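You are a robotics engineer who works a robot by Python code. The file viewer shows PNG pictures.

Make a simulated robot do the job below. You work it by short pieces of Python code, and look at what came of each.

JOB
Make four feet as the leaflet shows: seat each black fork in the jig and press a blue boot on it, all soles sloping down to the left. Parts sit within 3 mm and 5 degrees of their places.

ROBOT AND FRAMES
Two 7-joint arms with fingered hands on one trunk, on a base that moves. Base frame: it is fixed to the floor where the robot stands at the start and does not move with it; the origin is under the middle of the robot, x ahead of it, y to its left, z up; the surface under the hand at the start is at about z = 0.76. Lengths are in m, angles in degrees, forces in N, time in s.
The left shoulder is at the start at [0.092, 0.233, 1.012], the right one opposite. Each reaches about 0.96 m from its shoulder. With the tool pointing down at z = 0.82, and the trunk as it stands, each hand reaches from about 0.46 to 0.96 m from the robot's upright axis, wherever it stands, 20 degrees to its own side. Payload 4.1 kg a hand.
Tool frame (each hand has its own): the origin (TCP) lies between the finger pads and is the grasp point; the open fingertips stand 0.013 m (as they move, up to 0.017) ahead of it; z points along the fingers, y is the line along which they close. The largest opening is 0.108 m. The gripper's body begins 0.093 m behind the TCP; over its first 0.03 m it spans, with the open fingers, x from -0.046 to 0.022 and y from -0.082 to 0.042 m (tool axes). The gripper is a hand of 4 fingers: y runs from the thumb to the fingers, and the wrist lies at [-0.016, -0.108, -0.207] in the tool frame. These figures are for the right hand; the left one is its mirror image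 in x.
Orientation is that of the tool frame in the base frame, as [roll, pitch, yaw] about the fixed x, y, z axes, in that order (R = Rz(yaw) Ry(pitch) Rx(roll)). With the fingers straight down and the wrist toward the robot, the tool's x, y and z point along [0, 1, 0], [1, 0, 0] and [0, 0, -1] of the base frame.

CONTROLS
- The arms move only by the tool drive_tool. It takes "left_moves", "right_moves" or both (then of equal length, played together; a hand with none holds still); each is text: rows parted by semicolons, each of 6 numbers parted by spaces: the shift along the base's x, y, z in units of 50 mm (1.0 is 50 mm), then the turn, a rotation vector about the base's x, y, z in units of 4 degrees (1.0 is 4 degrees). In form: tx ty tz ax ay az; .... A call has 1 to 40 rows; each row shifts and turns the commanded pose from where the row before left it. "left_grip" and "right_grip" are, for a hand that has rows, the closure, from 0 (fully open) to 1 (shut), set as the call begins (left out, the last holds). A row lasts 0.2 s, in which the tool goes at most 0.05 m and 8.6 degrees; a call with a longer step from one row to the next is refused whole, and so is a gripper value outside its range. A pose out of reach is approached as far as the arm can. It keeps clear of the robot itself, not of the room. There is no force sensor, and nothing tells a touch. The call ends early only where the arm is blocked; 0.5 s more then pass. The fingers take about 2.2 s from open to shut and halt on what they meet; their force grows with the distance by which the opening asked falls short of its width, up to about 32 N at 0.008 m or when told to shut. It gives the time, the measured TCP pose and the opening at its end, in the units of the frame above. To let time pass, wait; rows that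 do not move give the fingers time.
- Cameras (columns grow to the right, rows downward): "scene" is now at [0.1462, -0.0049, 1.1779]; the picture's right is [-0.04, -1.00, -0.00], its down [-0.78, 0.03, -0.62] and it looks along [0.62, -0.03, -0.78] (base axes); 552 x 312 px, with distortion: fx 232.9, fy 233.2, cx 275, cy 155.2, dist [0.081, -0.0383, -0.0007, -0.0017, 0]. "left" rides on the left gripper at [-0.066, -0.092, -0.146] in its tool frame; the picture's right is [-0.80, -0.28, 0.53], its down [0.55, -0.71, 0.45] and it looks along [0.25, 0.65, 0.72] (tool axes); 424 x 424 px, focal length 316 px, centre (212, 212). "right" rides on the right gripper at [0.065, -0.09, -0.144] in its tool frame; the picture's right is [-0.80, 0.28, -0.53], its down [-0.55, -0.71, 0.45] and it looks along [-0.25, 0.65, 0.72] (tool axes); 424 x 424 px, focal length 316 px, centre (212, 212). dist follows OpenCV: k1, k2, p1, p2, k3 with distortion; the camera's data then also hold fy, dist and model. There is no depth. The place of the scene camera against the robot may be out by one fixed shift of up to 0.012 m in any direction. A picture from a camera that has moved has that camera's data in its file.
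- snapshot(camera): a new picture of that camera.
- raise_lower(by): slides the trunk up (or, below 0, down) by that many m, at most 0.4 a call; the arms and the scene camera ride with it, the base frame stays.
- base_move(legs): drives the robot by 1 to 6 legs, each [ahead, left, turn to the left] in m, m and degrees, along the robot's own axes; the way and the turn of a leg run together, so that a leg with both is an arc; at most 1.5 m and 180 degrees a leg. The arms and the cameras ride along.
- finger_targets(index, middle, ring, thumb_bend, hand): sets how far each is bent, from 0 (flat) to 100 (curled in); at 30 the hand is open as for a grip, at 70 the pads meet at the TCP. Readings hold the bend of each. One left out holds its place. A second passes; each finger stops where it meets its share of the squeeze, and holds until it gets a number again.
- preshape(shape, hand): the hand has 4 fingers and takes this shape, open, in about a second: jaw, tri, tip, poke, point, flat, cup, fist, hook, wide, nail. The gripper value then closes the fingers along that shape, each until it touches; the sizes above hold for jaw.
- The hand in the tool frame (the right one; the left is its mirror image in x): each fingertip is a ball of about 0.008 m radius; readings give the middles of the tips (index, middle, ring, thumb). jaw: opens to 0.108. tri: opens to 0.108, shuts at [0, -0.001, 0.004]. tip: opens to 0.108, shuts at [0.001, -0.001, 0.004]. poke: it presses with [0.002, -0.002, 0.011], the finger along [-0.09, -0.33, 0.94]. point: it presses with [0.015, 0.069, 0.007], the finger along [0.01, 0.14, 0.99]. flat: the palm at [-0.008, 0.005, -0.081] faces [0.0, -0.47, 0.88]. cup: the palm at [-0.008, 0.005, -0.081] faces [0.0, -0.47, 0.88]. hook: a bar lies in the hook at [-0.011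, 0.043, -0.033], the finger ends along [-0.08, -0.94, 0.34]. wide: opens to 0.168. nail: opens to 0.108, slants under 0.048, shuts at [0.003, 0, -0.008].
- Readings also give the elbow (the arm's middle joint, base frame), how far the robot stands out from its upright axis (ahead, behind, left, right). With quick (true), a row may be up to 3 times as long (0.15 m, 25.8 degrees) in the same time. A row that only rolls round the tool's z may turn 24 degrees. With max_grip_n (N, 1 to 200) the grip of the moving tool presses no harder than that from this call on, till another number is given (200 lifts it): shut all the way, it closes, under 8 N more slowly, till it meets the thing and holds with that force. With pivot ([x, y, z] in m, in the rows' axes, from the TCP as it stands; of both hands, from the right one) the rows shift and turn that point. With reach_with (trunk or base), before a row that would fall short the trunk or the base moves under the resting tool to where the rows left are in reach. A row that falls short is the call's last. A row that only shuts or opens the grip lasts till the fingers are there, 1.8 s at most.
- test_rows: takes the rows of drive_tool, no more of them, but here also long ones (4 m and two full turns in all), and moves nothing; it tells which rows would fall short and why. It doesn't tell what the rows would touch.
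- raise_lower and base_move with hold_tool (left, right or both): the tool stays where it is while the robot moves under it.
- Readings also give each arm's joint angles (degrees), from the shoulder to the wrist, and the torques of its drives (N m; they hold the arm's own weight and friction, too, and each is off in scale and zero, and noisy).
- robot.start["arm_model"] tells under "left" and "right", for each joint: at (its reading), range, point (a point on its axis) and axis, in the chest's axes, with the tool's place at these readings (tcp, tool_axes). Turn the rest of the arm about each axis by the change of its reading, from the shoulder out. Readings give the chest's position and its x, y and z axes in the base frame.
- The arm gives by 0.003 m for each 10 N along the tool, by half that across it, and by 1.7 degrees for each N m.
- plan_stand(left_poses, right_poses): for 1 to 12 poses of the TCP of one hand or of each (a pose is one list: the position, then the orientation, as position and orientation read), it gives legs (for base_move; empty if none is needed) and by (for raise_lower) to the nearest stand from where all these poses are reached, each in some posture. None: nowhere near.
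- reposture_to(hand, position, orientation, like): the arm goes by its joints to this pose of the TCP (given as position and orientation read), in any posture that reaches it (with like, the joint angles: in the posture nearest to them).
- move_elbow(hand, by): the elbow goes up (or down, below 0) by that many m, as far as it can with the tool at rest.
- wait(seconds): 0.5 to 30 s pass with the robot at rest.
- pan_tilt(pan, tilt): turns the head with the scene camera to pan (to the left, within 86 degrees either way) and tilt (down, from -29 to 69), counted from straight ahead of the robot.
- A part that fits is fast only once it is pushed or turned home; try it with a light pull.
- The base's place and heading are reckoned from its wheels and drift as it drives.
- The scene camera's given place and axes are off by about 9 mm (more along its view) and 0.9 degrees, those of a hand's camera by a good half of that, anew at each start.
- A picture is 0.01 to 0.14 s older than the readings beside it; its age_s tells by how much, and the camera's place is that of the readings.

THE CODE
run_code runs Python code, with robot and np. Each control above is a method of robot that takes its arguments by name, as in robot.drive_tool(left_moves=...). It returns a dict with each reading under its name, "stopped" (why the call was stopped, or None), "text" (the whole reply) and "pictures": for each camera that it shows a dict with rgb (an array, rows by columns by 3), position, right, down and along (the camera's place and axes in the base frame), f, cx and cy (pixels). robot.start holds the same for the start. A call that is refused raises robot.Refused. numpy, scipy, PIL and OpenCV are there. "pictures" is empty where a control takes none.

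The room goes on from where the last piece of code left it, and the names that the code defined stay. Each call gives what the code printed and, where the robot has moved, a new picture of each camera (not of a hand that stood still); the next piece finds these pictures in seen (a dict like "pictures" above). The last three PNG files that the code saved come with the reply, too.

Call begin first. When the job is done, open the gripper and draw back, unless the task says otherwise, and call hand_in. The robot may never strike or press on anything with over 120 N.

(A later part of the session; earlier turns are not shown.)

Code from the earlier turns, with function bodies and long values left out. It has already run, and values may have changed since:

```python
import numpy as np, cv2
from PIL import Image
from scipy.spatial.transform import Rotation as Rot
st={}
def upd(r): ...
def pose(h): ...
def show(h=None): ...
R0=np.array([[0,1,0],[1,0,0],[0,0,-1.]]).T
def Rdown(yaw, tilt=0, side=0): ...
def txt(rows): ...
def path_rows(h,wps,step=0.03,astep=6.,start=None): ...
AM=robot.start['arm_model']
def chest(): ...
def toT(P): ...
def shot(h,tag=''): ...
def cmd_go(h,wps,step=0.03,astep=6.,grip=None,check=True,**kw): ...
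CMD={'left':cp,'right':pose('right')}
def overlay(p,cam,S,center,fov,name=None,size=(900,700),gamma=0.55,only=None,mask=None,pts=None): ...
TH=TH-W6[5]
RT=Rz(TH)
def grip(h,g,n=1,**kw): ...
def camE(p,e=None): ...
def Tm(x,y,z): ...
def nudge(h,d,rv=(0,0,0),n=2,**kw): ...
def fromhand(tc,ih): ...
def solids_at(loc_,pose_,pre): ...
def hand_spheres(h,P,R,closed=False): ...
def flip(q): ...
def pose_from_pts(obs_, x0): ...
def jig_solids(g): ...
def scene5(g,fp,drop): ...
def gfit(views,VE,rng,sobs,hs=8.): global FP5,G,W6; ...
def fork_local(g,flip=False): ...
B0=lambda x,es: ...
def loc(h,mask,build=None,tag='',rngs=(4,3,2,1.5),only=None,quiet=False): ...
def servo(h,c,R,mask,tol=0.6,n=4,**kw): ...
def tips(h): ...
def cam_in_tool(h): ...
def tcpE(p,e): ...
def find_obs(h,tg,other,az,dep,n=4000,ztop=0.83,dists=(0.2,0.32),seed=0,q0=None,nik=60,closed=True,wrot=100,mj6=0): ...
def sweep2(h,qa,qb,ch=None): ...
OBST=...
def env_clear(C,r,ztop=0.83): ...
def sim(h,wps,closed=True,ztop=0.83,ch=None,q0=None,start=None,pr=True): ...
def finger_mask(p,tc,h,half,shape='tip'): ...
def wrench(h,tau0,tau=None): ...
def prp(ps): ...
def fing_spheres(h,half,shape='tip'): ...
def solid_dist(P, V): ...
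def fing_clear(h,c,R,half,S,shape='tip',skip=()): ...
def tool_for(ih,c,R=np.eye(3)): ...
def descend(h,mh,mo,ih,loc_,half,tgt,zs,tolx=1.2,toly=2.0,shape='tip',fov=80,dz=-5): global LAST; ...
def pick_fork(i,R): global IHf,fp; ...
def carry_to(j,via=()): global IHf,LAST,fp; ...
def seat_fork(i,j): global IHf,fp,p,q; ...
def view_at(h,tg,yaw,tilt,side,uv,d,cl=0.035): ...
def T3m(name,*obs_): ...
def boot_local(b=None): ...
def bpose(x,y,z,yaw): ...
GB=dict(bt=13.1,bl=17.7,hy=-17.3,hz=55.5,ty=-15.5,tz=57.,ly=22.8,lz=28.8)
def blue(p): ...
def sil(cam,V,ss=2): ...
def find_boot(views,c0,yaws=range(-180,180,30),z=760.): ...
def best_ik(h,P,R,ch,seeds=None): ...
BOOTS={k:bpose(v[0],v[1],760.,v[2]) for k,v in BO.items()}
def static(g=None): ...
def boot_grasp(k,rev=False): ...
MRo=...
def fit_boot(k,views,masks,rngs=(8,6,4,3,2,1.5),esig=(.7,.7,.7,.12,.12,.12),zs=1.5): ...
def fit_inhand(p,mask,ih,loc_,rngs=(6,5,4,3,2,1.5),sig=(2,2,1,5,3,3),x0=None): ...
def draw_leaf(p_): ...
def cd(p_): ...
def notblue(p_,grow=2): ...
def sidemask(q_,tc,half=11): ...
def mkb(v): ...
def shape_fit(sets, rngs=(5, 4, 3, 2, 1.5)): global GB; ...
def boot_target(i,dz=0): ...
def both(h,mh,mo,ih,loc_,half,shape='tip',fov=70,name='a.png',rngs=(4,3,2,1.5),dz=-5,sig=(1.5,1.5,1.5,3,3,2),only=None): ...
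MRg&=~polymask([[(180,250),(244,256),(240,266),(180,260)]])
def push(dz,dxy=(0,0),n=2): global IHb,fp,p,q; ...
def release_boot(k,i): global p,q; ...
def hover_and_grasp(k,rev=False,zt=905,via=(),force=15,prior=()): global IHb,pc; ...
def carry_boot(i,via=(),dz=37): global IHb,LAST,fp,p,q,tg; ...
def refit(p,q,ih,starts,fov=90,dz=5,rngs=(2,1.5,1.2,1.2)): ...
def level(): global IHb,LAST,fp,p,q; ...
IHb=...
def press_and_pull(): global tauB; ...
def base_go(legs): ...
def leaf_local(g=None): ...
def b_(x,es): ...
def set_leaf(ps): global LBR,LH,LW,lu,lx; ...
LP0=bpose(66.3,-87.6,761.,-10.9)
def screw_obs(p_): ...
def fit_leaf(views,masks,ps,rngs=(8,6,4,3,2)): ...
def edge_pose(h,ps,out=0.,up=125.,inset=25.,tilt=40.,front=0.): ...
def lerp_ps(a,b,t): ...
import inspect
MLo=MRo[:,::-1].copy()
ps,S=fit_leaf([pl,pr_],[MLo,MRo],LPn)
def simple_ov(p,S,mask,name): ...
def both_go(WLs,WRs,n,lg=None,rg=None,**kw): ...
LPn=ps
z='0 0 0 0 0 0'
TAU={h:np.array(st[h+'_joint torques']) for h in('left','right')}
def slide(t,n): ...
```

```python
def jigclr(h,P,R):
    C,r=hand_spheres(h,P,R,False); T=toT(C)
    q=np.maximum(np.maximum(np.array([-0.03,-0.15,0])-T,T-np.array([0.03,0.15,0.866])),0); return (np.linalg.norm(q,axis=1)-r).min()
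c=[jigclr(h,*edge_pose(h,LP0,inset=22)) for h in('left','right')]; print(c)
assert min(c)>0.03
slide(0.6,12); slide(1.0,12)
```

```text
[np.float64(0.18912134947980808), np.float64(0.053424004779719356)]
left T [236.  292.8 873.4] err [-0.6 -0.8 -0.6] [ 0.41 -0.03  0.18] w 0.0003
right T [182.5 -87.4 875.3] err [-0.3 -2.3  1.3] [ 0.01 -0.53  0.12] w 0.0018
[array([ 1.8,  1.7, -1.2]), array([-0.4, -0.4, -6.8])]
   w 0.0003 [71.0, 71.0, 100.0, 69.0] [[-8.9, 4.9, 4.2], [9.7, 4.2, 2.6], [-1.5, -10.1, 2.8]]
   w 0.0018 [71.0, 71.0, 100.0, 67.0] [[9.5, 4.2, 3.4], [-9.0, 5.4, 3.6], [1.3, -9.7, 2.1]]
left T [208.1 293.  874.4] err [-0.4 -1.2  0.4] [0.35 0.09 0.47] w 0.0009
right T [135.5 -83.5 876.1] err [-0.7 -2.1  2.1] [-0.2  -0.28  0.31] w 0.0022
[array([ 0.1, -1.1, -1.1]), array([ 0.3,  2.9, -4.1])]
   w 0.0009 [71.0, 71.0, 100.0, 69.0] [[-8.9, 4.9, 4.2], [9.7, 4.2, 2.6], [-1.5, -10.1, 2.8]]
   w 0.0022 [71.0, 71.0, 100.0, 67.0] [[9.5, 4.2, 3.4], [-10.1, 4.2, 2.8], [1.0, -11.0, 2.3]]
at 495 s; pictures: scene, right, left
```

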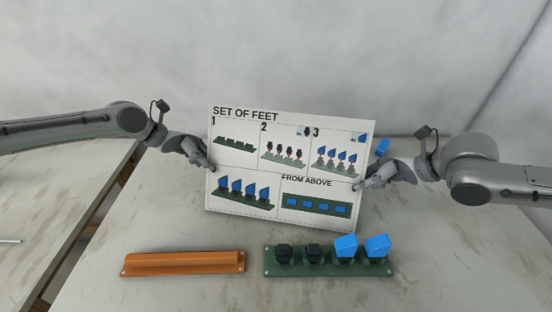

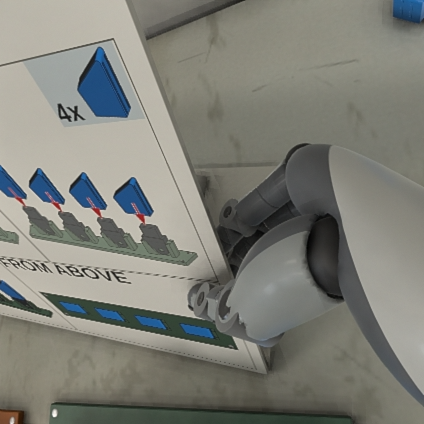

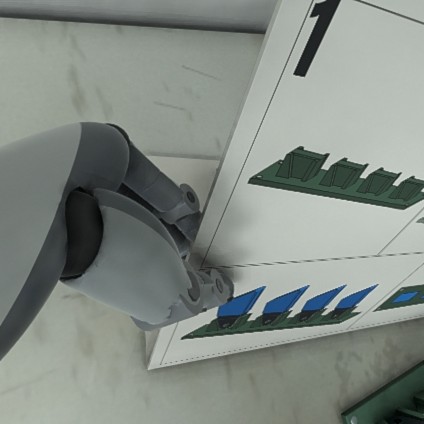

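```python
set_leaf(LP0)
sim('right',[edge_pose('right',LP0,out=80)],ztop=0.866); sim('left',[edge_pose('left',LP0,out=80)],ztop=0.866)
upd(robot.drive_tool(left_moves=z,right_moves=z,left_grip=0.5,right_grip=0.5)); tips('left'); tips('right')
both_go(edge_pose('left',LP0,out=80),edge_pose('right',LP0,out=80),8)
pl=shot('left'); pr_=shot('right')
ps,S=fit_leaf([pl,pr_],[MLo,MRo],LP0)
Image.fromarray(np.hstack([simple_ov(pl,S,MLo,''),simple_ov(pr_,S,MRo,'')])).save('a.png'); show()
```

```text
seg hand clr 0.019 arm clr 0.079 err 0.0000 j6 -27..-26 [ 55.  90. -74. 122.  99. -27.  74.]
  seg hand clr 0.019 arm clr 0.150 err 0.0000 j6 -51..-47 [ 61.  69. -66.  94. 119. -51.  43.]
   w 0.0512 [50.0, 50.0, 95.0, 51.0] [[-9.3, 33.7, 5.3], [9.8, 34.5, 5.9], [2.7, -35.1, 2.8]]
   w 0.0531 [50.0, 50.0, 95.0, 51.0] [[8.6, 34.8, 5.0], [-9.9, 34.0, 3.1], [-3.3, -35.3, 3.8]]
left T [222.2 369.3 874.6] err [-0.9 -0.5  0.6] [0.33 0.16 0.4 ] w 0.0512
right T [ 120.1 -159.2  876.5] err [-1.6 -2.2  2.5] [-0.1  -0.17  0.34] w 0.0531
fit n 572 med 0.12 x [ 65.1  -88.31 -11.31] sd [0.48 0.59 0.13] 
  e [[-0.05 -1.    1.   -0.14  0.1   0.04]
 [-0.7  -2.49 -0.69 -0.06  0.05 -0.07]]
left [0.5659, 0.3458, 0.8746] [-137.8, 41.1, 120.7] w 0.0512 q [60.9, 69.3, -66.0, 95.4, 117.6, -50.5, 44.4] elb [0.207, 0.5931, 1.1222]
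right [0.5593, -0.1924, 0.8765] [-138.1, -41.5, 58.9] w 0.0531 q [55.7, 90.8, -75.3, 123.1, 99.5, -26.5, 73.4] elb [0.2757, -0.5503, 1.1853]
base [-0.0196, 0.0076, 9.0] chest [-0.0175, 0.0091, 1.1373] out [0.716, 0.289, 0.614, 0.68] t 499.6
at 500 s; pictures: scene, right, left, a.png
```

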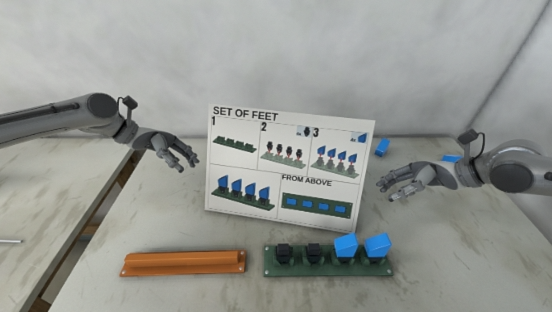

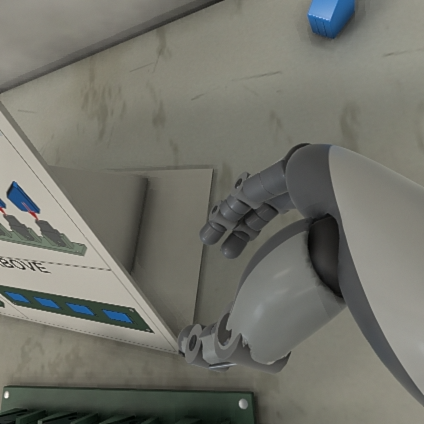

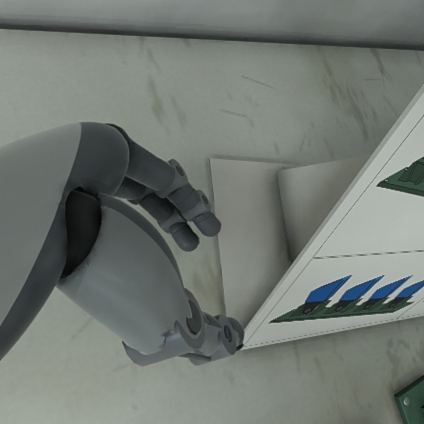

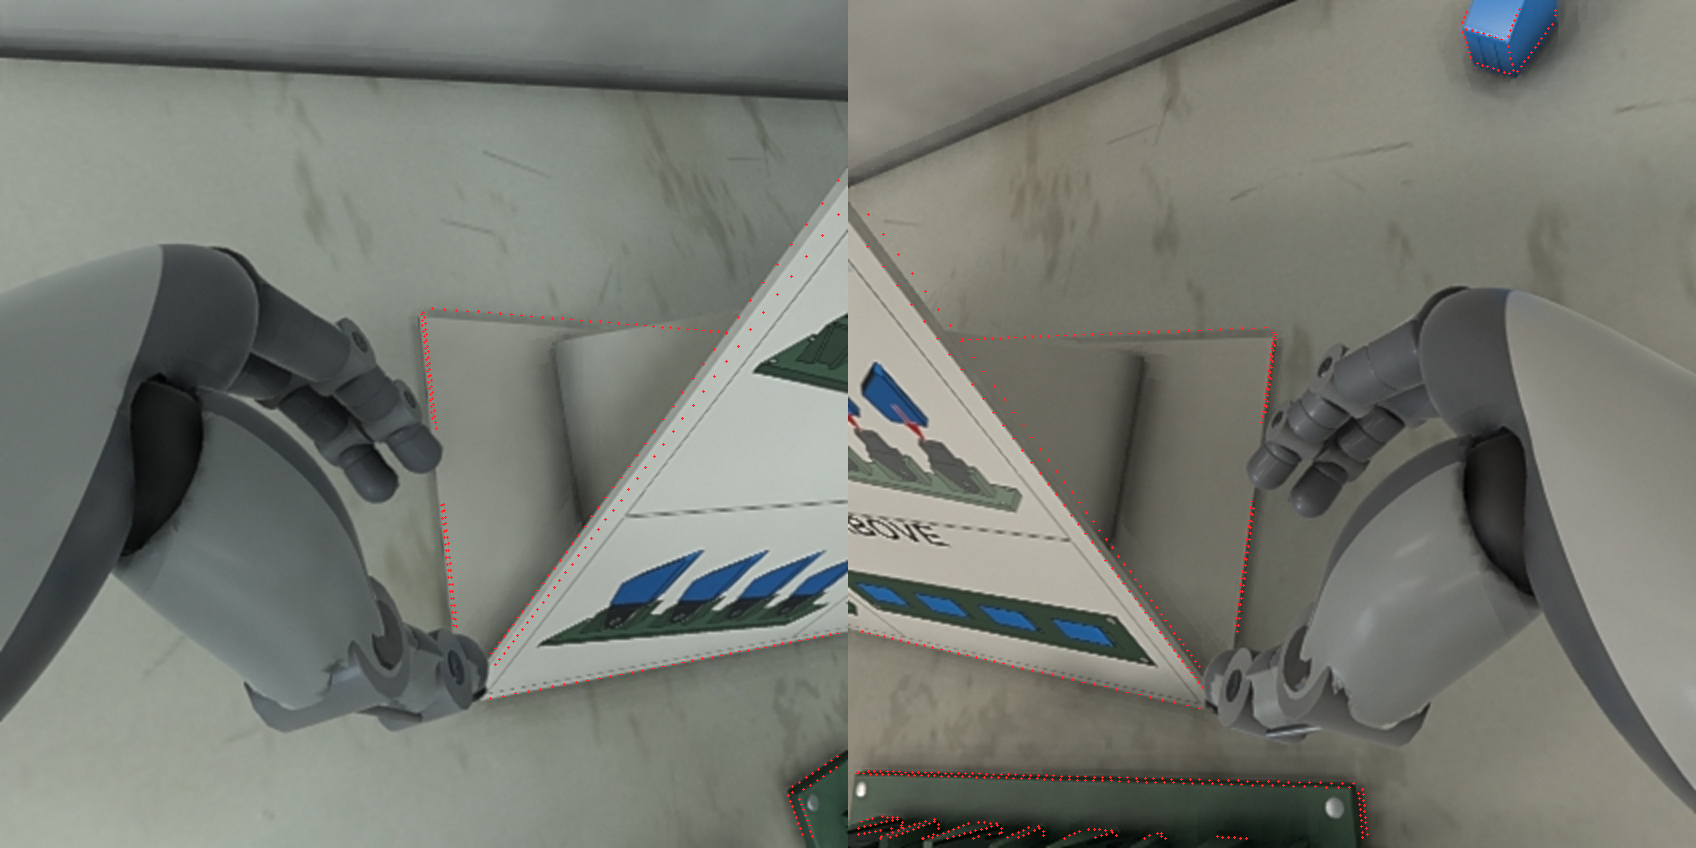

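```python
LPf=ps; set_leaf(LPf)
W=[edge_pose('left',LPf,out=115,front=20),edge_pose('left',LPf,out=125,front=110)]
sim('left',W,ztop=0.866)
cmd_go('left',W,step=0.025)
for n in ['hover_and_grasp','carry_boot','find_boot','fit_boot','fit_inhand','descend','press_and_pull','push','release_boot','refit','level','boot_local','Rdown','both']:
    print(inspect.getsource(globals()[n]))
print({k:(np.round(v[0],1),np.round(Rot.from_matrix(v[1]).as_euler('xyz',degrees=True),1)) for k,v in BOOTS.items()}); print(OBST); print(GB)
```

```text
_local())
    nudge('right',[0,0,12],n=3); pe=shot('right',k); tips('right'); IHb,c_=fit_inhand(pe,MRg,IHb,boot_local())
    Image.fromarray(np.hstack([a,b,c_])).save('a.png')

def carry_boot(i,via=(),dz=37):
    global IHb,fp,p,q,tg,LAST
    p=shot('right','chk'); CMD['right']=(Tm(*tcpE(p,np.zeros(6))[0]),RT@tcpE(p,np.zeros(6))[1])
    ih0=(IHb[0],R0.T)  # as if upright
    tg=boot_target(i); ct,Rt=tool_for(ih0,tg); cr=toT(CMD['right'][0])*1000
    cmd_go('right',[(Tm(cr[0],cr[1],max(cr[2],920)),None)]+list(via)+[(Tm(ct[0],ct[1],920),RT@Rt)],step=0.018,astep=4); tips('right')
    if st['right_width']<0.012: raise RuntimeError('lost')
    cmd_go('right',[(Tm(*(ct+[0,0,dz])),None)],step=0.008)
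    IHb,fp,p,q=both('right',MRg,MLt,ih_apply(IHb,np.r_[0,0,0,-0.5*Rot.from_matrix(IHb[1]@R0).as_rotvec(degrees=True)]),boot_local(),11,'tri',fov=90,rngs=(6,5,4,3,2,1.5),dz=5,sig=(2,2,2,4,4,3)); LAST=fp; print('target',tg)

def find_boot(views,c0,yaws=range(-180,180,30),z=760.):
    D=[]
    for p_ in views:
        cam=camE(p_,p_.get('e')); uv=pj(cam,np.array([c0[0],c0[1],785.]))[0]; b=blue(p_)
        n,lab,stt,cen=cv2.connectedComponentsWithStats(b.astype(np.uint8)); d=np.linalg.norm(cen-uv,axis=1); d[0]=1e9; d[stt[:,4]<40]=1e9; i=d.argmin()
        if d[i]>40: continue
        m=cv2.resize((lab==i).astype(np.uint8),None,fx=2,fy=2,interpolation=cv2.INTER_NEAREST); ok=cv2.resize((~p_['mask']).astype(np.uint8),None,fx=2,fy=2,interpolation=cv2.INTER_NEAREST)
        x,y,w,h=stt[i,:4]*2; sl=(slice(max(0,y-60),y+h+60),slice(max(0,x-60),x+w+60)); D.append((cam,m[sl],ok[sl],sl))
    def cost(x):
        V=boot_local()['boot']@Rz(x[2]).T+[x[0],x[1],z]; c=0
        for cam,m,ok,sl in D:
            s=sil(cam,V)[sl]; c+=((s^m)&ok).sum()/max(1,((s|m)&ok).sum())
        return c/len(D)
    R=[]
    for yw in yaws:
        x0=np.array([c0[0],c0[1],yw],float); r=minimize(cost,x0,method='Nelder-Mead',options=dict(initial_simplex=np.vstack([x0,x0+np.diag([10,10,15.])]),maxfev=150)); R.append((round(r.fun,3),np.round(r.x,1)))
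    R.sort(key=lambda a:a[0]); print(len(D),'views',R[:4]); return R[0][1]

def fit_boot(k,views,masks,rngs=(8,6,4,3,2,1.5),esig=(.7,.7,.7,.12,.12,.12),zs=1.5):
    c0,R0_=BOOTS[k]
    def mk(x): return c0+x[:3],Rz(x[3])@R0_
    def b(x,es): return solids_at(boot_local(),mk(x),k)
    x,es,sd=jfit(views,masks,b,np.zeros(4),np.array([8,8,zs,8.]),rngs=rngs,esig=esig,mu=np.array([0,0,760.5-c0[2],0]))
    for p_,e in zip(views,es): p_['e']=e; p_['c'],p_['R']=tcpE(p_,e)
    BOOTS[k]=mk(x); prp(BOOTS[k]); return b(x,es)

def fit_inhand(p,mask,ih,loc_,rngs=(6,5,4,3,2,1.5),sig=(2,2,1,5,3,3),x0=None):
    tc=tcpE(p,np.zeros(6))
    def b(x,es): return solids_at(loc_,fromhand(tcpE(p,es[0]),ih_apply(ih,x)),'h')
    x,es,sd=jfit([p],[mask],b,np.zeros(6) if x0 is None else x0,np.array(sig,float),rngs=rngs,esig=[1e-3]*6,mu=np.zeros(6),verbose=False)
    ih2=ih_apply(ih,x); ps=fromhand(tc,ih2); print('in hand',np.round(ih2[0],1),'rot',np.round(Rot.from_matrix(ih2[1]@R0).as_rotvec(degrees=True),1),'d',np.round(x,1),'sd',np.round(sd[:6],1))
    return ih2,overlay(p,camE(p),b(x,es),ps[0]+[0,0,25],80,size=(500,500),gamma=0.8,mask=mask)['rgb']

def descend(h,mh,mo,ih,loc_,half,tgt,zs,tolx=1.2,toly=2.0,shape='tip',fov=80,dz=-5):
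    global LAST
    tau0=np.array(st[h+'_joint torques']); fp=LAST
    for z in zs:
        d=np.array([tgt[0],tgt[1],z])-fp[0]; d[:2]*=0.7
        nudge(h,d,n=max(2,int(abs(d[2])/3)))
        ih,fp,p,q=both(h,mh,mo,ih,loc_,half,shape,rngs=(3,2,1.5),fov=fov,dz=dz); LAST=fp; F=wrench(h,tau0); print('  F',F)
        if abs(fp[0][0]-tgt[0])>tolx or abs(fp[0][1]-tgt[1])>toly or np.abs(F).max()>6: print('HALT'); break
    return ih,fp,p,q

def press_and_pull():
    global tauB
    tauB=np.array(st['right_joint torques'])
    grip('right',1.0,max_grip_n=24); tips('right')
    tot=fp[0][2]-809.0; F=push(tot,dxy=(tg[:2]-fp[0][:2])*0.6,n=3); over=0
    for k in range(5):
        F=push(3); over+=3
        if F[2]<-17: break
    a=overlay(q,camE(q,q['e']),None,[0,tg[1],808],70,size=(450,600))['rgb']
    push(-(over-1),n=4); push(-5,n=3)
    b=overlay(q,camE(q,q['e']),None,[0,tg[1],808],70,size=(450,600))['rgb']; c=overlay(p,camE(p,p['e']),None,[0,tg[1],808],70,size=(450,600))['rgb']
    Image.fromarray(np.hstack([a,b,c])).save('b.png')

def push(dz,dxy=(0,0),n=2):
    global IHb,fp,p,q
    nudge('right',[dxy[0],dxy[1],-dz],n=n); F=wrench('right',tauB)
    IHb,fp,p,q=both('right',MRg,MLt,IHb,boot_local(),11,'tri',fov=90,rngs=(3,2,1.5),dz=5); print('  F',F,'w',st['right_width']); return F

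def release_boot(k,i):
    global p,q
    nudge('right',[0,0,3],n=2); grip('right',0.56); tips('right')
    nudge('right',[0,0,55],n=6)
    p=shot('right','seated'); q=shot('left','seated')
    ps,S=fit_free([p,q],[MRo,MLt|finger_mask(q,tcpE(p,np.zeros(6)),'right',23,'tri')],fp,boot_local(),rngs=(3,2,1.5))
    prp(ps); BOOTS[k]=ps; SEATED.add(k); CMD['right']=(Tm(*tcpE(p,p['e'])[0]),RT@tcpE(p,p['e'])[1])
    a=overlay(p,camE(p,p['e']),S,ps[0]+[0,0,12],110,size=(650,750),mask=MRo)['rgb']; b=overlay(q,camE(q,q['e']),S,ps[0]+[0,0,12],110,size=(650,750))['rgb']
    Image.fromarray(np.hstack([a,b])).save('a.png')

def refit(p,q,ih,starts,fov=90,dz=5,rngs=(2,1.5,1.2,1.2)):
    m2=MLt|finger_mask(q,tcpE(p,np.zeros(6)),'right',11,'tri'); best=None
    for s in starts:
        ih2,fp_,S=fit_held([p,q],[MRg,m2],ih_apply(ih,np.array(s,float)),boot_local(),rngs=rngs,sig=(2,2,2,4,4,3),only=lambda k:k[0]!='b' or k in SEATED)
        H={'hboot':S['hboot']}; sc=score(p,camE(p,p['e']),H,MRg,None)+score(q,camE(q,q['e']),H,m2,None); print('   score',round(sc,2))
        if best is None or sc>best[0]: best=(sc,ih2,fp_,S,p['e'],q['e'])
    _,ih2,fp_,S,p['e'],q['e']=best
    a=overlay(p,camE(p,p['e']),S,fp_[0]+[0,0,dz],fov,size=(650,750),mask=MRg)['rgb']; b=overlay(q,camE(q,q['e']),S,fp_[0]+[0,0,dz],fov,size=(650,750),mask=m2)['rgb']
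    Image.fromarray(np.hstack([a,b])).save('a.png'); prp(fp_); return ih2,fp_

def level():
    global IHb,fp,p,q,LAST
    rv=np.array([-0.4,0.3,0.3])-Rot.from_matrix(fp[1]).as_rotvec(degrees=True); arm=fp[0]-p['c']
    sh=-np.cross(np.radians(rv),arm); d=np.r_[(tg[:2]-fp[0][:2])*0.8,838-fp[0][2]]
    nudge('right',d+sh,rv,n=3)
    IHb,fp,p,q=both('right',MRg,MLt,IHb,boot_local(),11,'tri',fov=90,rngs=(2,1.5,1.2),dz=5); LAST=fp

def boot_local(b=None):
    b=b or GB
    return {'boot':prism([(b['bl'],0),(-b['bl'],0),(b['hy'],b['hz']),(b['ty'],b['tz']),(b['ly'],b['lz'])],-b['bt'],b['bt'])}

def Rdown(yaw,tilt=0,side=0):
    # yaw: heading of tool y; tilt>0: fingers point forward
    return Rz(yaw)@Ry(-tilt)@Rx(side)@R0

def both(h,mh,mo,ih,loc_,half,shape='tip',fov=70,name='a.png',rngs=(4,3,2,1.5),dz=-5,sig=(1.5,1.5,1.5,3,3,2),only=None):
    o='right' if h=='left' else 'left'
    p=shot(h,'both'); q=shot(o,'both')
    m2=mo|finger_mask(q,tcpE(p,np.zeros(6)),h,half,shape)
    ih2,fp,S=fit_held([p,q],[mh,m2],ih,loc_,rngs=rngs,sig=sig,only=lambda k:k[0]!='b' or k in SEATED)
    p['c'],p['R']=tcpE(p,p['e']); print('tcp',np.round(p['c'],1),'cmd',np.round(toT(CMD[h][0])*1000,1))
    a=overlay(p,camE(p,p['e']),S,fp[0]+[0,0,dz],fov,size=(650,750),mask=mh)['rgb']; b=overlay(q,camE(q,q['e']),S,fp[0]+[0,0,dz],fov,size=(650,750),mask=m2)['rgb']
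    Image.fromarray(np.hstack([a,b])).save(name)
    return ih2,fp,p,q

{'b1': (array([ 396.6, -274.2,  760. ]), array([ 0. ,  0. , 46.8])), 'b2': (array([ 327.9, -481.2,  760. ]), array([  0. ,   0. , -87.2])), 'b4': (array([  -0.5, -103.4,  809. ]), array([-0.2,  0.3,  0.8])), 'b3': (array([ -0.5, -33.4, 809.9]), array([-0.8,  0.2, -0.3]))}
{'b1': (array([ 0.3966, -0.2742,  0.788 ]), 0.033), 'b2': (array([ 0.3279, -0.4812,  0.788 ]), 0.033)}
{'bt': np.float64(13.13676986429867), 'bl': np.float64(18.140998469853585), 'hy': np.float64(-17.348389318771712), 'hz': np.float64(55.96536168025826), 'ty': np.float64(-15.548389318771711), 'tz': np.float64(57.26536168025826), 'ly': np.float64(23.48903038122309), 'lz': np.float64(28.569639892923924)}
at 501 s; pictures: scene, left
```

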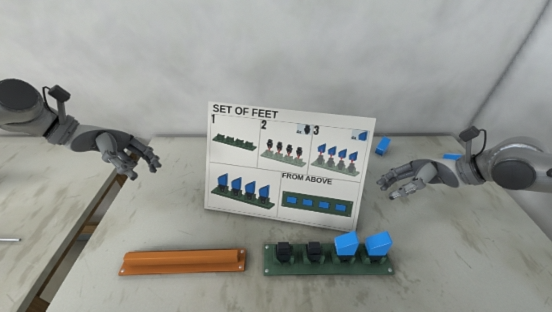

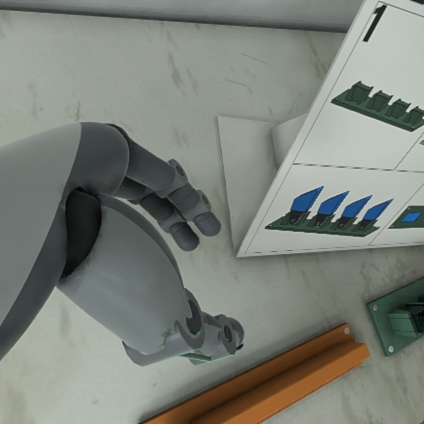

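```python
print(IHb[0],np.round(Rot.from_matrix(IHb[1]@R0).as_rotvec(degrees=True),1))
show()
```

```text
[-2.7981 -2.6969 23.2841] [ 0.6 -2.9  0.4]
left [0.4753, 0.3918, 0.93] [-138.4, 41.3, 119.9] w 0.0513 q [56.8, 86.3, -60.1, 109.3, 124.9, -52.4, 42.0] elb [0.1123, 0.6297, 1.173]
right [0.5597, -0.1919, 0.8763] [-138.1, -41.5, 58.9] w 0.0531 q [55.6, 91.1, -74.1, 123.3, 100.1, -27.4, 73.4] elb [0.2742, -0.5501, 1.1791]
base [-0.0196, 0.0076, 9.0] chest [-0.019, 0.0081, 1.131] out [0.633, 0.289, 0.667, 0.68] t 501.3
at 501 s; pictures: none, as the robot has not moved
```

```python
c1,R1=boot_grasp('b1',False); c2,R2=boot_grasp('b2',False); print(c1,c2)
OB=dict(OBST); OBST.clear()
W1=[(Tm(120,-190,920),None),(Tm(200,-240,930),Rdown(TH+47)),(Tm(c1[0],c1[1],880),RT@R1),(Tm(*c1),None),(Tm(c1[0],c1[1],860),None),(Tm(250,-280,860),Rdown(TH+25)),(Tm(70,-270,860),Rdown(TH+0)),(Tm(70,-270,785),None),(Tm(70,-270,890),None),(Tm(200,-350,900),Rdown(TH-40)),(Tm(c2[0],c2[1],880),RT@R2),(Tm(*c2),None),(Tm(c2[0],c2[1],880),None),(Tm(220,-350,920),Rdown(TH-40)),(Tm(150,-250,930),Rdown(TH))]
sim('right',W1,closed=False,ztop=0.866)
OBST.update(OB)
```

```text
[ 395.8488 -272.8087  784.5   ] [ 329.4226 -481.6261  784.5   ]
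  seg hand clr 0.082 arm clr 0.075 err 0.0000 j6 -34..-34 [ 57.  95. -70. 120. 114. -34.  63.]
  seg hand clr 0.069 arm clr 0.077 err 0.0000 j6 -48..-37 [ 62.  85. -62. 108. 103. -48. -14.]
  seg hand clr 0.088 arm clr 0.104 err 0.0000 j6 -66..-50 [ 73.  47. -58.  38. 108. -66. -50.]
  seg hand clr 0.009 arm clr 0.127 err 0.0036 j6 -66..-64 [ 68.  36. -37.  21.  91. -66. -63.]
  seg hand clr 0.047 arm clr 0.142 err 0.0000 j6 -71..-69 [ 68.  43. -38.  36.  90. -71. -51.]
  seg hand clr 0.085 arm clr 0.112 err 0.0000 j6 -66..-60 [ 36.  67. -32. 100.  71. -60.   7.]
  seg hand clr 0.085 arm clr 0.066 err 0.0000 j6 -65..-59 [  2.  80. -16. 137.  43. -65.  55.]
  seg hand clr 0.010 arm clr 0.072 err 0.0000 j6 -63..-62 [ -1.  71. -22. 131.  32. -62.  53.]
  seg hand clr 0.045 arm clr 0.062 err 0.0000 j6 -66..-64 [  2.  82. -12. 138.  48. -66.  55.]
  seg hand clr 0.103 arm clr 0.067 err 0.0000 j6 -92..-72 [ 31.  67. -27. 113.  38. -92.  76.]
  seg hand clr 0.047 arm clr 0.118 err 0.0000 j6 -97..-91 [ 61.  47. -43.  44.  31. -91.  89.]
  seg hand clr 0.009 arm clr 0.138 err 0.0000 j6 -87..-79 [ 59.  41. -47.  32.  31. -79.  91.]
  seg hand clr 0.041 arm clr 0.156 err 0.0000 j6 -90..-84 [ 61.  47. -43.  44.  31. -90.  89.]
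  seg hand clr 0.071 arm clr 0.131 err 0.0000 j6 -99..-96 [ 33.  60. -21. 108.  35. -97.  68.]
  seg hand clr 0.099 arm clr 0.103 err 0.0000 j6 -95..-85 [ 23.  66. -14. 128.  51. -85.  46.]
at 501 s; pictures: none, as the robot has not moved
```

```python
def trows(h,wps,step=0.05,astep=8):
    rows=path_rows(h,wps,step,astep,start=CMD[h]); print(len(rows)); return robot.test_rows(**{h+'_moves':txt(rows)})['text']
print(trows('right',W1[:4]))
```

```text
21
every row is in reach
right fingertips at the last pose, as now bent (base frame): [[0.861, -0.224, 0.781], [0.876, -0.233, 0.782], [0.869, -0.279, 0.846], [0.834, -0.288, 0.783]]
at 501 s; pictures: scene
```

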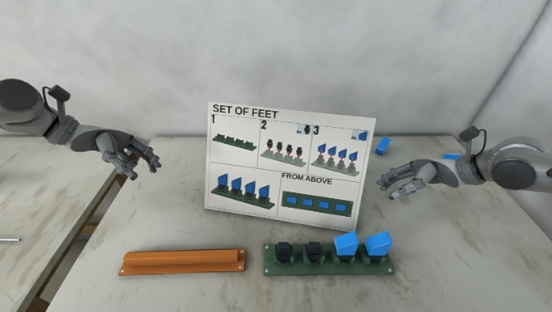

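```python
cmd_go('right',W1[:2],step=0.025,astep=6,grip=0.56,max_grip_n=15)
cmd_go('right',W1[2:3],step=0.025,astep=6); show()
pa=shot('right','b1'); pa['mask']=MRo
x=find_boot([pa],BOOTS['b1'][0]); print(x)
S=solids_at(boot_local(),bpose(x[0],x[1],760.5,x[2]),'b1')
overlay(pa,camE(pa),S,[x[0],x[1],785],110,'a.png',size=(700,700),gamma=0.8,mask=MRo);
```

```text
right T [ 199.4 -240.   933.8] err [-0.6  0.   3.8] [ 0.01 -0.28  0.07] w 0.047
right T [ 395.2 -274.6  880.7] err [-0.6 -1.8  0.7] [ 0.08 -0.21  0.27] w 0.047
left [0.4751, 0.3919, 0.9304] [-138.4, 41.3, 119.9] w 0.0513 q [56.3, 86.6, -59.0, 109.7, 124.9, -52.9, 42.4] elb [0.1138, 0.6306, 1.167]
right [0.8506, -0.2571, 0.8807] [179.8, 0.1, 147.3] w 0.047 q [71.7, 49.9, -56.2, 43.2, 106.0, -65.4, -47.6] elb [0.4569, -0.3594, 1.1107]
base [-0.0196, 0.0076, 9.0] chest [-0.0174, 0.009, 1.127] out [0.88, 0.289, 0.668, 0.543] t 508.2
1 views [(np.float64(0.025), array([ 394.6, -271.6,   46. ])), (np.float64(0.026), array([ 394.6, -271.5,   46.2])), (np.float64(0.026), array([ 394.6, -271.6,   46. ])), (np.float64(0.026), array([ 394.6, -271.5,   46.3]))]
[ 394.6 -271.6   46. ]
at 508 s; pictures: scene, right, a.png
```

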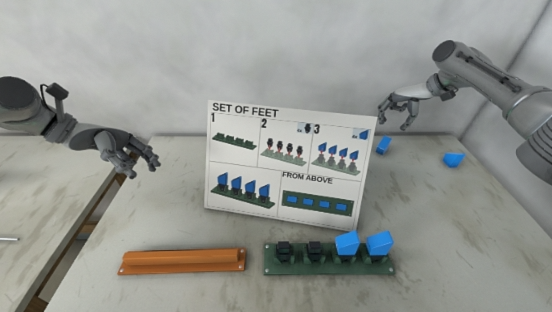

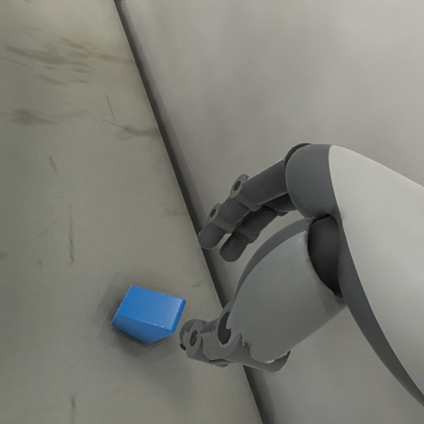

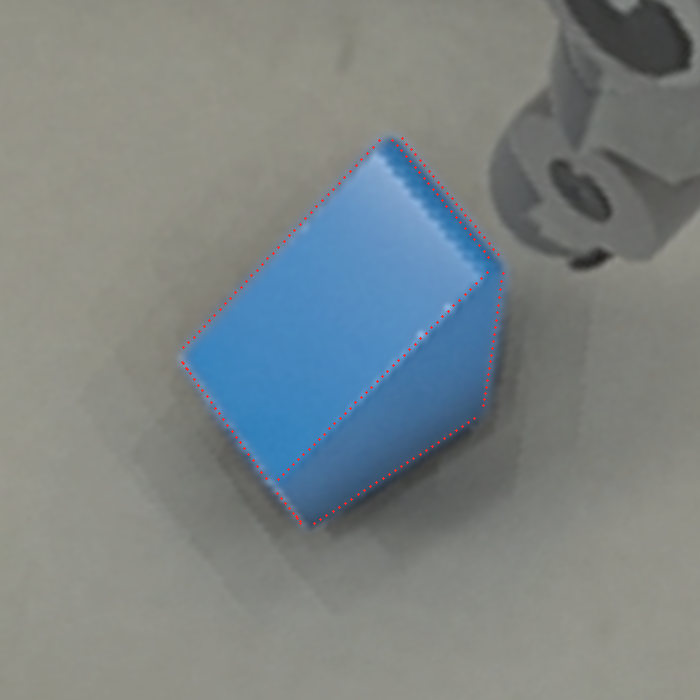

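```python
BOOTS['b1']=bpose(x[0],x[1],760.5,x[2])
hover_and_grasp('b1',rev=False,zt=880); show()
```

```text
right T [ 393.8 -272.1  881.3] err [-0.1 -1.9  1.3] [ 0.   -0.    0.07] w 0.047
right [0.8487, -0.2549, 0.8813] [180.0, 0.0, 146.3] w 0.047 q [71.1, 51.2, -56.8, 46.8, 105.4, -64.1, -44.6] elb [0.4511, -0.3665, 1.1099]
base [-0.0196, 0.0076, 9.0] chest [-0.017, 0.0093, 1.127] out [0.878, 0.289, 0.668, 0.538] t 509.7
1 views [(np.float64(0.026), array([ 394.3, -270.9,   46.3]))]
moved [-0.3  0.7  0.3]
fit n 157 med 0.12 x [-1.05 -0.27  0.97 -0.13] sd [0.88 0.74 1.11 0.67] 
  e [[ 0.01  0.   -0.21 -0.   -0.01  0.  ]]
pose [ 393.3 -271.2  761.5] [ 0.   0.  46.2]
right T [ 392.5 -272.1  841.6] err [-0.1 -2.3  3.6] [ 0.08 -0.21  0.1 ] w 0.047
fit n 318 med 0.15 x [ 0.32 -0.12 -0.54 -0.04] sd [0.64 0.52 0.86 0.46] 
  e [[ 0.12 -0.17 -0.21 -0.01 -0.01 -0.  ]
 [-0.12  0.17  0.12  0.    0.03  0.  ]]
pose [ 393.6 -271.3  760.9] [ 0.   0.  46.1]
fit n 429 med 0.14 x [0.49 0.21 0.58 0.32] sd [0.56 0.43 0.78 0.38] 
  e [[ 0.63  0.08  0.03 -0.   -0.04  0.01]
 [ 0.35  0.45  0.37  0.01  0.01  0.01]
 [-0.98 -0.53 -0.62  0.02 -0.   -0.01]]
pose [ 394.1 -271.1  761.5] [ 0.   0.  46.5]
off [0.9 0.6 0.2]
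   w 0.0221 [64.0, 63.0, 96.0, 60.0] [[9.1, 16.3, 4.7], [-8.9, 17.1, 3.6], [-0.7, -21.4, 2.8]]
in hand [-1.9 -2.5 24.9] rot [-0.3 -3.  -1.4] d [ 0.7 -1.2  0.3 -0.2 -2.9 -1.3] sd [0.3 0.5 0.8 0.6 0.7 0.7]
   w 0.0207 [63.0, 63.0, 100.0, 61.0] [[10.2, 16.3, 5.0], [-8.9, 17.1, 3.6], [-0.6, -21.2, 2.9]]
in hand [-2.2 -2.2 24.9] rot [-0.5 -5.1 -0.7] d [ 0.6  0.3  0.  -0.2 -2.1  0.7] sd [0.3 0.5 0.8 0.5 0.7 0.6]
left [0.4752, 0.3915, 0.9313] [-138.4, 41.3, 119.9] w 0.0513 q [56.9, 86.9, -58.7, 109.8, 125.2, -53.5, 42.9] elb [0.1096, 0.6278, 1.1628]
right [0.8488, -0.2528, 0.8002] [179.9, 0.1, 146.5] w 0.0207 q [67.1, 45.3, -54.3, 38.6, 104.0, -61.4, -51.5] elb [0.4571, -0.3391, 1.0645]
base [-0.0196, 0.0076, 9.0] chest [-0.0167, 0.0091, 1.1193] out [0.879, 0.289, 0.668, 0.54] t 515.4
at 515 s; pictures: scene, right, a.png
```

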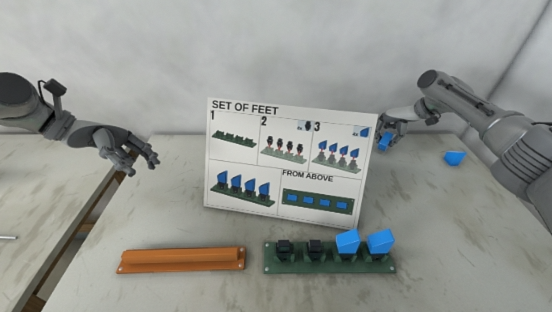

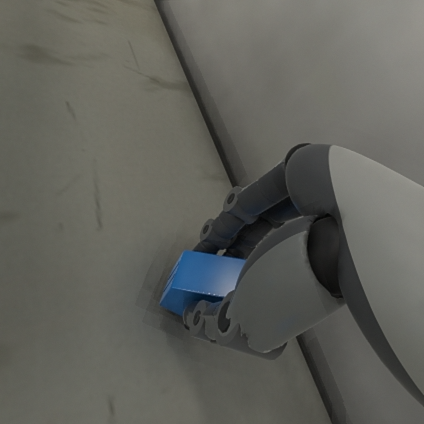

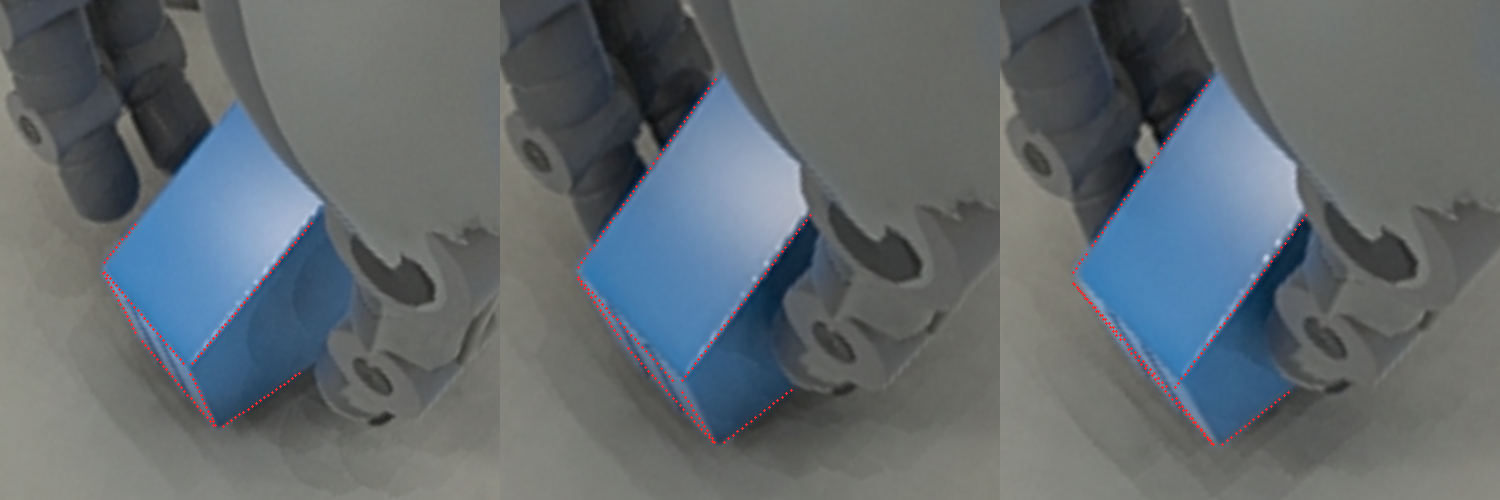

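```python
STG=(60,-260)
W2=[(Tm(394,-271,835),None),(Tm(250,-275,835),Rdown(TH+25)),(Tm(*STG,835),Rdown(TH+0)),(Tm(*STG,790),None)]
q_=sim('right',W2,ztop=0.866)
c_,Rc_=chest(); chR=(c_-0.166*RT[:,0],Rc_)
print('rear')
sim('right',[(Tm(*STG,900),Rdown(TH)),(Tm(*STG,785),None),(Tm(*STG,920),None),(Tm(0,36,920),None),(Tm(0,36,833),None),(Tm(0,106,920),None),(Tm(0,106,833),None)],ztop=0.82,ch=chR,q0=q_,start=(Tm(0,-250,930),Rdown(TH)))
```

```text
seg hand clr 0.060 arm clr 0.165 err 0.0000 j6 -64..-64 [ 69.  46. -54.  39. 104. -64. -50.]
  seg hand clr 0.060 arm clr 0.100 err 0.0000 j6 -55..-42 [ 50.  77. -60. 102.  76. -42.  14.]
  seg hand clr 0.060 arm clr 0.062 err 0.0000 j6 -48..-42 [ 21.  97. -51. 138.  31. -48.  77.]
  seg hand clr 0.015 arm clr 0.061 err 0.0000 j6 -48..-48 [ 18.  91. -53. 135.  24. -48.  78.]
rear
  seg hand clr 0.125 arm clr 0.083 err 0.0000 j6 -61..-60 [ 48.  80. -52. 116.  56. -60.  54.]
  seg hand clr 0.010 arm clr 0.094 err 0.0000 j6 -57..-52 [ 39.  72. -56. 109.  42. -52.  58.]
  seg hand clr 0.044 arm clr 0.092 err 0.0000 j6 -61..-54 [ 50.  80. -52. 116.  58. -61.  54.]
  seg hand clr 0.066 arm clr 0.097 err 0.0000 j6 -94..-65 [ 67.  49. -65. 131.  44. -94.  89.]
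  seg hand clr 0.002 arm clr 0.172 err 0.0000 j6 -92..-89 [ 59.  47. -72. 127.  32. -89.  89.]
  seg hand clr 0.028 arm clr 0.188 err 0.0000 j6 -101..-93 [  69.   38.  -65.  126.   42. -101.   91.]
  seg hand clr 0.002 arm clr 0.164 err 0.0000 j6 -98..-94 [ 62.  36. -73. 122.  32. -94.  92.]
at 515 s; pictures: none, as the robot has not moved
```

```python
cmd_go('right',W2[:3],step=0.018,astep=4); tips('right'); show('right')
pe=shot('right','b1'); IHb,c_=fit_inhand(pe,MRg,IHb,boot_local()); Image.fromarray(c_).save('a.png')
prp(fromhand(tcpE(pe,np.zeros(6)),IHb)); print(AM['right']['range'])
```

```text
right T [  57.4 -262.1  836.5] err [-2.6 -2.1  1.5] [-0.2  -0.3  -0.13] w 0.0207
   w 0.0207 [64.0, 63.0, 100.0, 60.0] [[9.8, 15.2, 3.5], [-8.9, 17.1, 3.6], [-0.8, -23.0, 3.0]]
right [0.5159, -0.3048, 0.8365] [179.7, 0.2, 100.1] w 0.0207 q [27.8, 99.5, -59.7, 139.2, 27.7, -45.7, 80.5] elb [0.202, -0.5813, 1.1769]
base [-0.0196, 0.0076, 9.0] chest [-0.0194, 0.0086, 1.1201] out [0.633, 0.289, 0.667, 0.695] t 520.8
in hand [-2.2 -2.3 24.9] rot [-0.9 -5.  -1.4] d [-0.  -0.3 -0.  -0.4  0.1 -0.7] sd [0.3 0.5 0.8 0.5 0.7 0.7]
pose [  56.5 -261.9  809.6] [-5.2 -0.9  1.5]
[[-66.0, 170.0], [-23.0, 147.0], [-147.0, 147.0], [2.0, 144.0], [-164.0, 164.0], [-115.0, 115.0], [-172.0, 172.0]]
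at 521 s; pictures: scene, right, a.png
```

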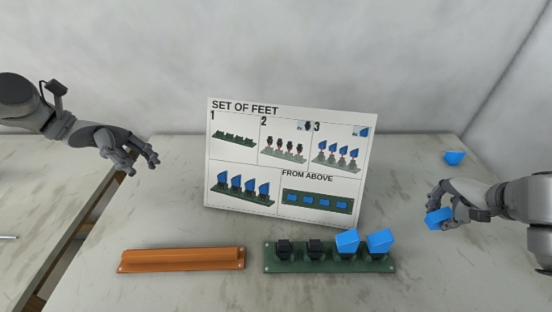

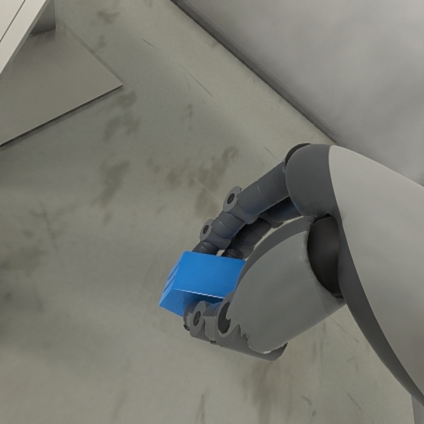

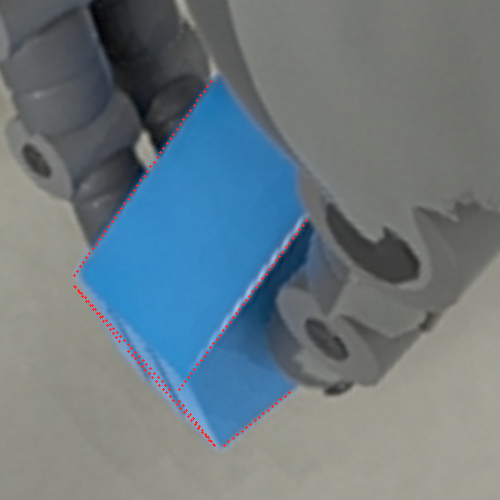

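```python
nudge('right',[0,0,-38],rv=(3,0.6,0),n=8)
tau0=np.array(st['right_joint torques'])
for k in range(7):
    nudge('right',[0,0,-2],n=2); F=wrench('right',tau0)
    pe=shot('right','b1'); IHb,c_=fit_inhand(pe,MRg,IHb,boot_local(),rngs=(3,2,1.5)); ps=fromhand(tcpE(pe,np.zeros(6)),IHb); prp(ps); print('  F',F,np.round(toT(pose('right')[0])*1000,1))
    if F[2]<-4.5 or ps[0][2]<760: break
Image.fromarray(c_).save('a.png')
```

```text
in hand [-1.5 -2.8 24.8] rot [-0.6 -4.4 -2.7] d [ 0.5 -0.4 -0.   0.4  0.6 -1.3] sd [0.3 0.4 0.8 0.5 0.7 0.7]
pose [  57.8 -259.9  770.7] [-1.8 -0.3  2.7]
  F [ 0.7  0.1 -1. ] [  59.2 -260.3  796.3]
in hand [-1.5 -2.8 24.8] rot [-0.6 -4.5 -2.6] d [-0.   0.  -0.  -0.  -0.1  0.1] sd [0.3 0.4 0.8 0.5 0.7 0.6]
pose [  57.1 -258.9  767.4] [-1.8 -0.3  2.7]
  F [-0.6 -0.3  0.7] [  58.9 -260.2  794.7]
in hand [-1.6 -2.8 24.8] rot [-0.7 -4.7 -2.4] d [-0.  -0.  -0.  -0.1 -0.2  0.2] sd [0.3 0.4 0.8 0.5 0.7 0.6]
pose [  56.4 -259.2  767. ] [-2.  -0.4  2.6]
  F [-0.  -0.  -0.1] [  59.6 -261.   793. ]
in hand [-1.6 -2.8 24.8] rot [-0.7 -4.7 -2.4] d [ 0. -0. -0. -0.  0. -0.] sd [0.3 0.5 0.8 0.5 0.7 0.6]
pose [  56.2 -260.   764.2] [-1.9 -0.4  2.5]
  F [ 0.3 -0.1 -0.7] [  59.6 -261.2  790.7]
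in hand [-1.8 -2.6 24.7] rot [-0.9 -5.1 -2.6] d [-0.   0.1 -0.  -0.2 -0.4 -0.2] sd [0.3 0.5 0.8 0.5 0.7 0.6]
pose [  56.7 -260.4  763.7] [-2.4 -0.6  2.6]
  F [-1.7 -0.8  0.5] [  59.6 -260.8  789.9]
in hand [-2.7 -2.4 24.5] rot [-1.5 -6.2 -2.9] d [-0.4 -0.1 -0.2 -0.6 -1.1 -0.3] sd [0.3 0.5 0.8 0.5 0.7 0.6]
pose [  57.7 -260.7  762.2] [-3.7 -1.2  3. ]
  F [ 0.3 -0.1 -3.6] [  60.4 -261.4  787.5]
in hand [-2.9 -2.5 24.3] rot [-1.7 -6.7 -2.6] d [-0.  -0.2 -0.2 -0.2 -0.5  0.2] sd [0.3 0.5 0.8 0.5 0.7 0.6]
pose [  57.8 -260.9  762.1] [-4.3 -1.4  2.8]
  F [-0.   0.2 -6. ] [  60.4 -261.3  787.2]
at 529 s; pictures: scene, right, a.png
```

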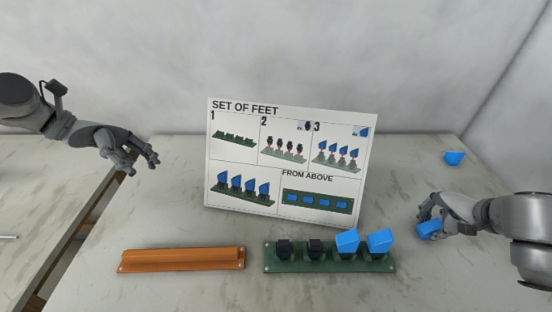

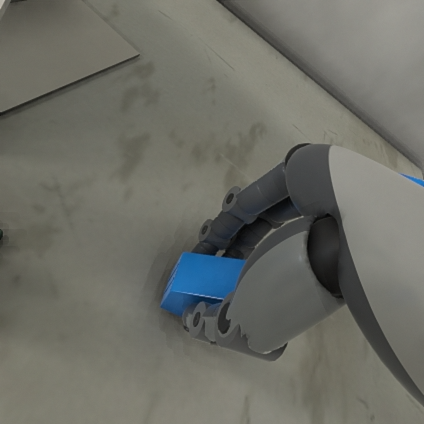

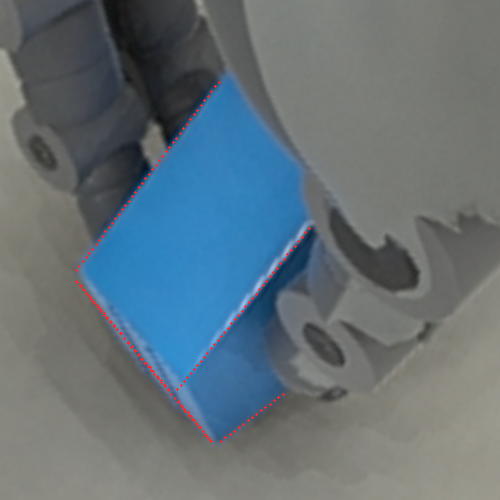

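```python
nudge('right',[0,0,1.5],n=1); grip('right',0.56); tips('right')
nudge('right',[0,0,55],n=7)
pb1=shot('right','b1s'); pb1['mask']=MRo
BOOTS['b1']=bpose(ps[0][0],ps[0][1],760.5,2.5)
S=fit_boot('b1',[pb1],[MRo]); OBST['b1']=(np.r_[BOOTS['b1'][0][:2]/1000,0.788],0.033)
overlay(pb1,camE(pb1,pb1['e']),S,BOOTS['b1'][0]+[0,0,28],100,'a.png',size=(600,600),gamma=0.8,mask=MRo);
c2,R2=boot_grasp('b2',False)
W3=[(Tm(*STG,890),None),(Tm(200,-350,900),Rdown(TH-40)),(Tm(c2[0],c2[1],880),RT@R2)]
sim('right',W3,closed=False,ztop=0.866); print(trows('right',W3+[(Tm(*c2),None)]))
```

```text
w 0.0485 [53.0, 53.0, 95.0, 51.0] [[8.4, 30.9, 3.6], [-9.3, 31.2, 3.8], [-2.5, -32.3, 3.4]]
fit n 151 med 0.15 x [ 0.9  -0.09  0.91  2.03] sd [0.81 0.77 0.99 0.6 ] 
  e [[-0.01  0.   -0.2   0.03 -0.01 -0.  ]]
pose [  58.7 -261.   761.4] [0.  0.  4.5]
  seg hand clr 0.072 arm clr 0.071 err 0.0000 j6 -43..-43 [ 32. 105. -56. 140.  43. -43.  75.]
  seg hand clr 0.061 arm clr 0.068 err 0.0000 j6 -78..-50 [ 48.  83. -56. 115.  48. -78.  89.]
  seg hand clr 0.047 arm clr 0.096 err 0.0000 j6 -87..-81 [ 69.  55. -70.  49.  53. -86.  98.]
16
every row is in reach
right fingertips at the last pose, as now bent (base frame): [[0.838, -0.501, 0.783], [0.82, -0.505, 0.783], [0.794, -0.472, 0.847], [0.812, -0.443, 0.783]]
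at 532 s; pictures: scene, right, a.png
```

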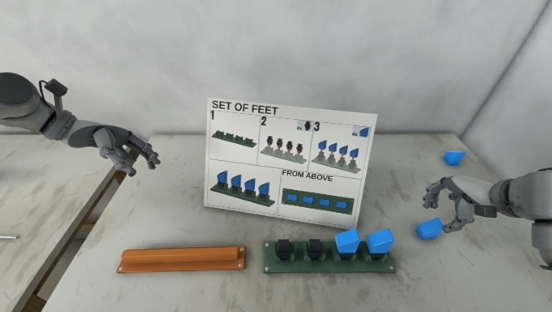

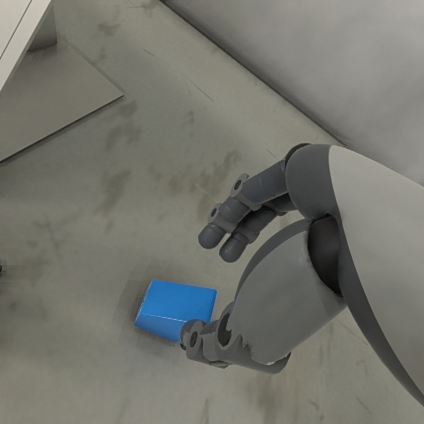

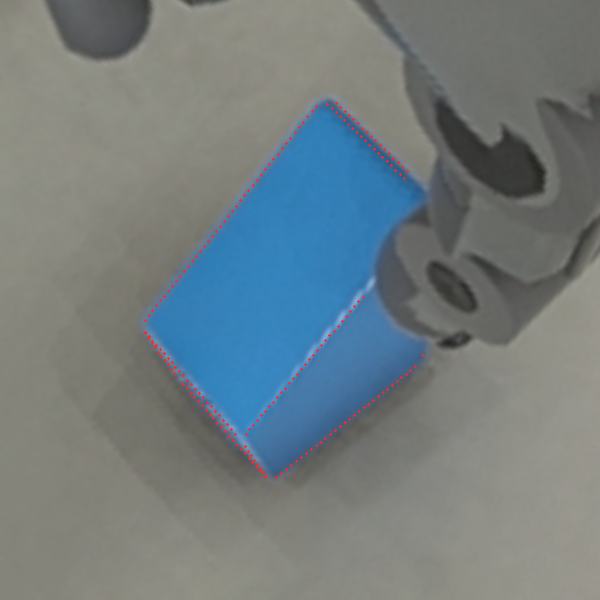

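```python
cmd_go('right',W3,step=0.022,astep=5); show('right')
pa=shot('right','b2'); pa['mask']=MRo
x=find_boot([pa],BOOTS['b2'][0]); print(x)
S=solids_at(boot_local(),bpose(x[0],x[1],760.5,x[2]),'b2')
overlay(pa,camE(pa),S,[x[0],x[1],785],110,'a.png',size=(700,700),gamma=0.8,mask=MRo);
```

```text
right T [ 330.6 -482.1  881.2] err [ 1.1 -0.5  1.2] [-0.02  0.4  -0.33] w 0.0485
right [0.8238, -0.4728, 0.8812] [-180.0, 0.4, 12.7] w 0.0485 q [66.1, 54.1, -60.9, 50.8, 46.7, -89.8, 96.3] elb [0.4373, -0.3917, 1.0813]
base [-0.0196, 0.0076, 9.0] chest [-0.0177, 0.0092, 1.1176] out [0.835, 0.289, 0.668, 0.679] t 537.1
1 views [(np.float64(0.018), array([ 328.1, -481.8,  -87.2])), (np.float64(0.018), array([ 328.1, -481.7,  -87.2])), (np.float64(0.018), array([ 328. , -481.8,  -86.9])), (np.float64(0.019), array([ 328. , -481.9,  -86.8]))]
[ 328.1 -481.8  -87.2]
at 537 s; pictures: scene, right, a.png
```

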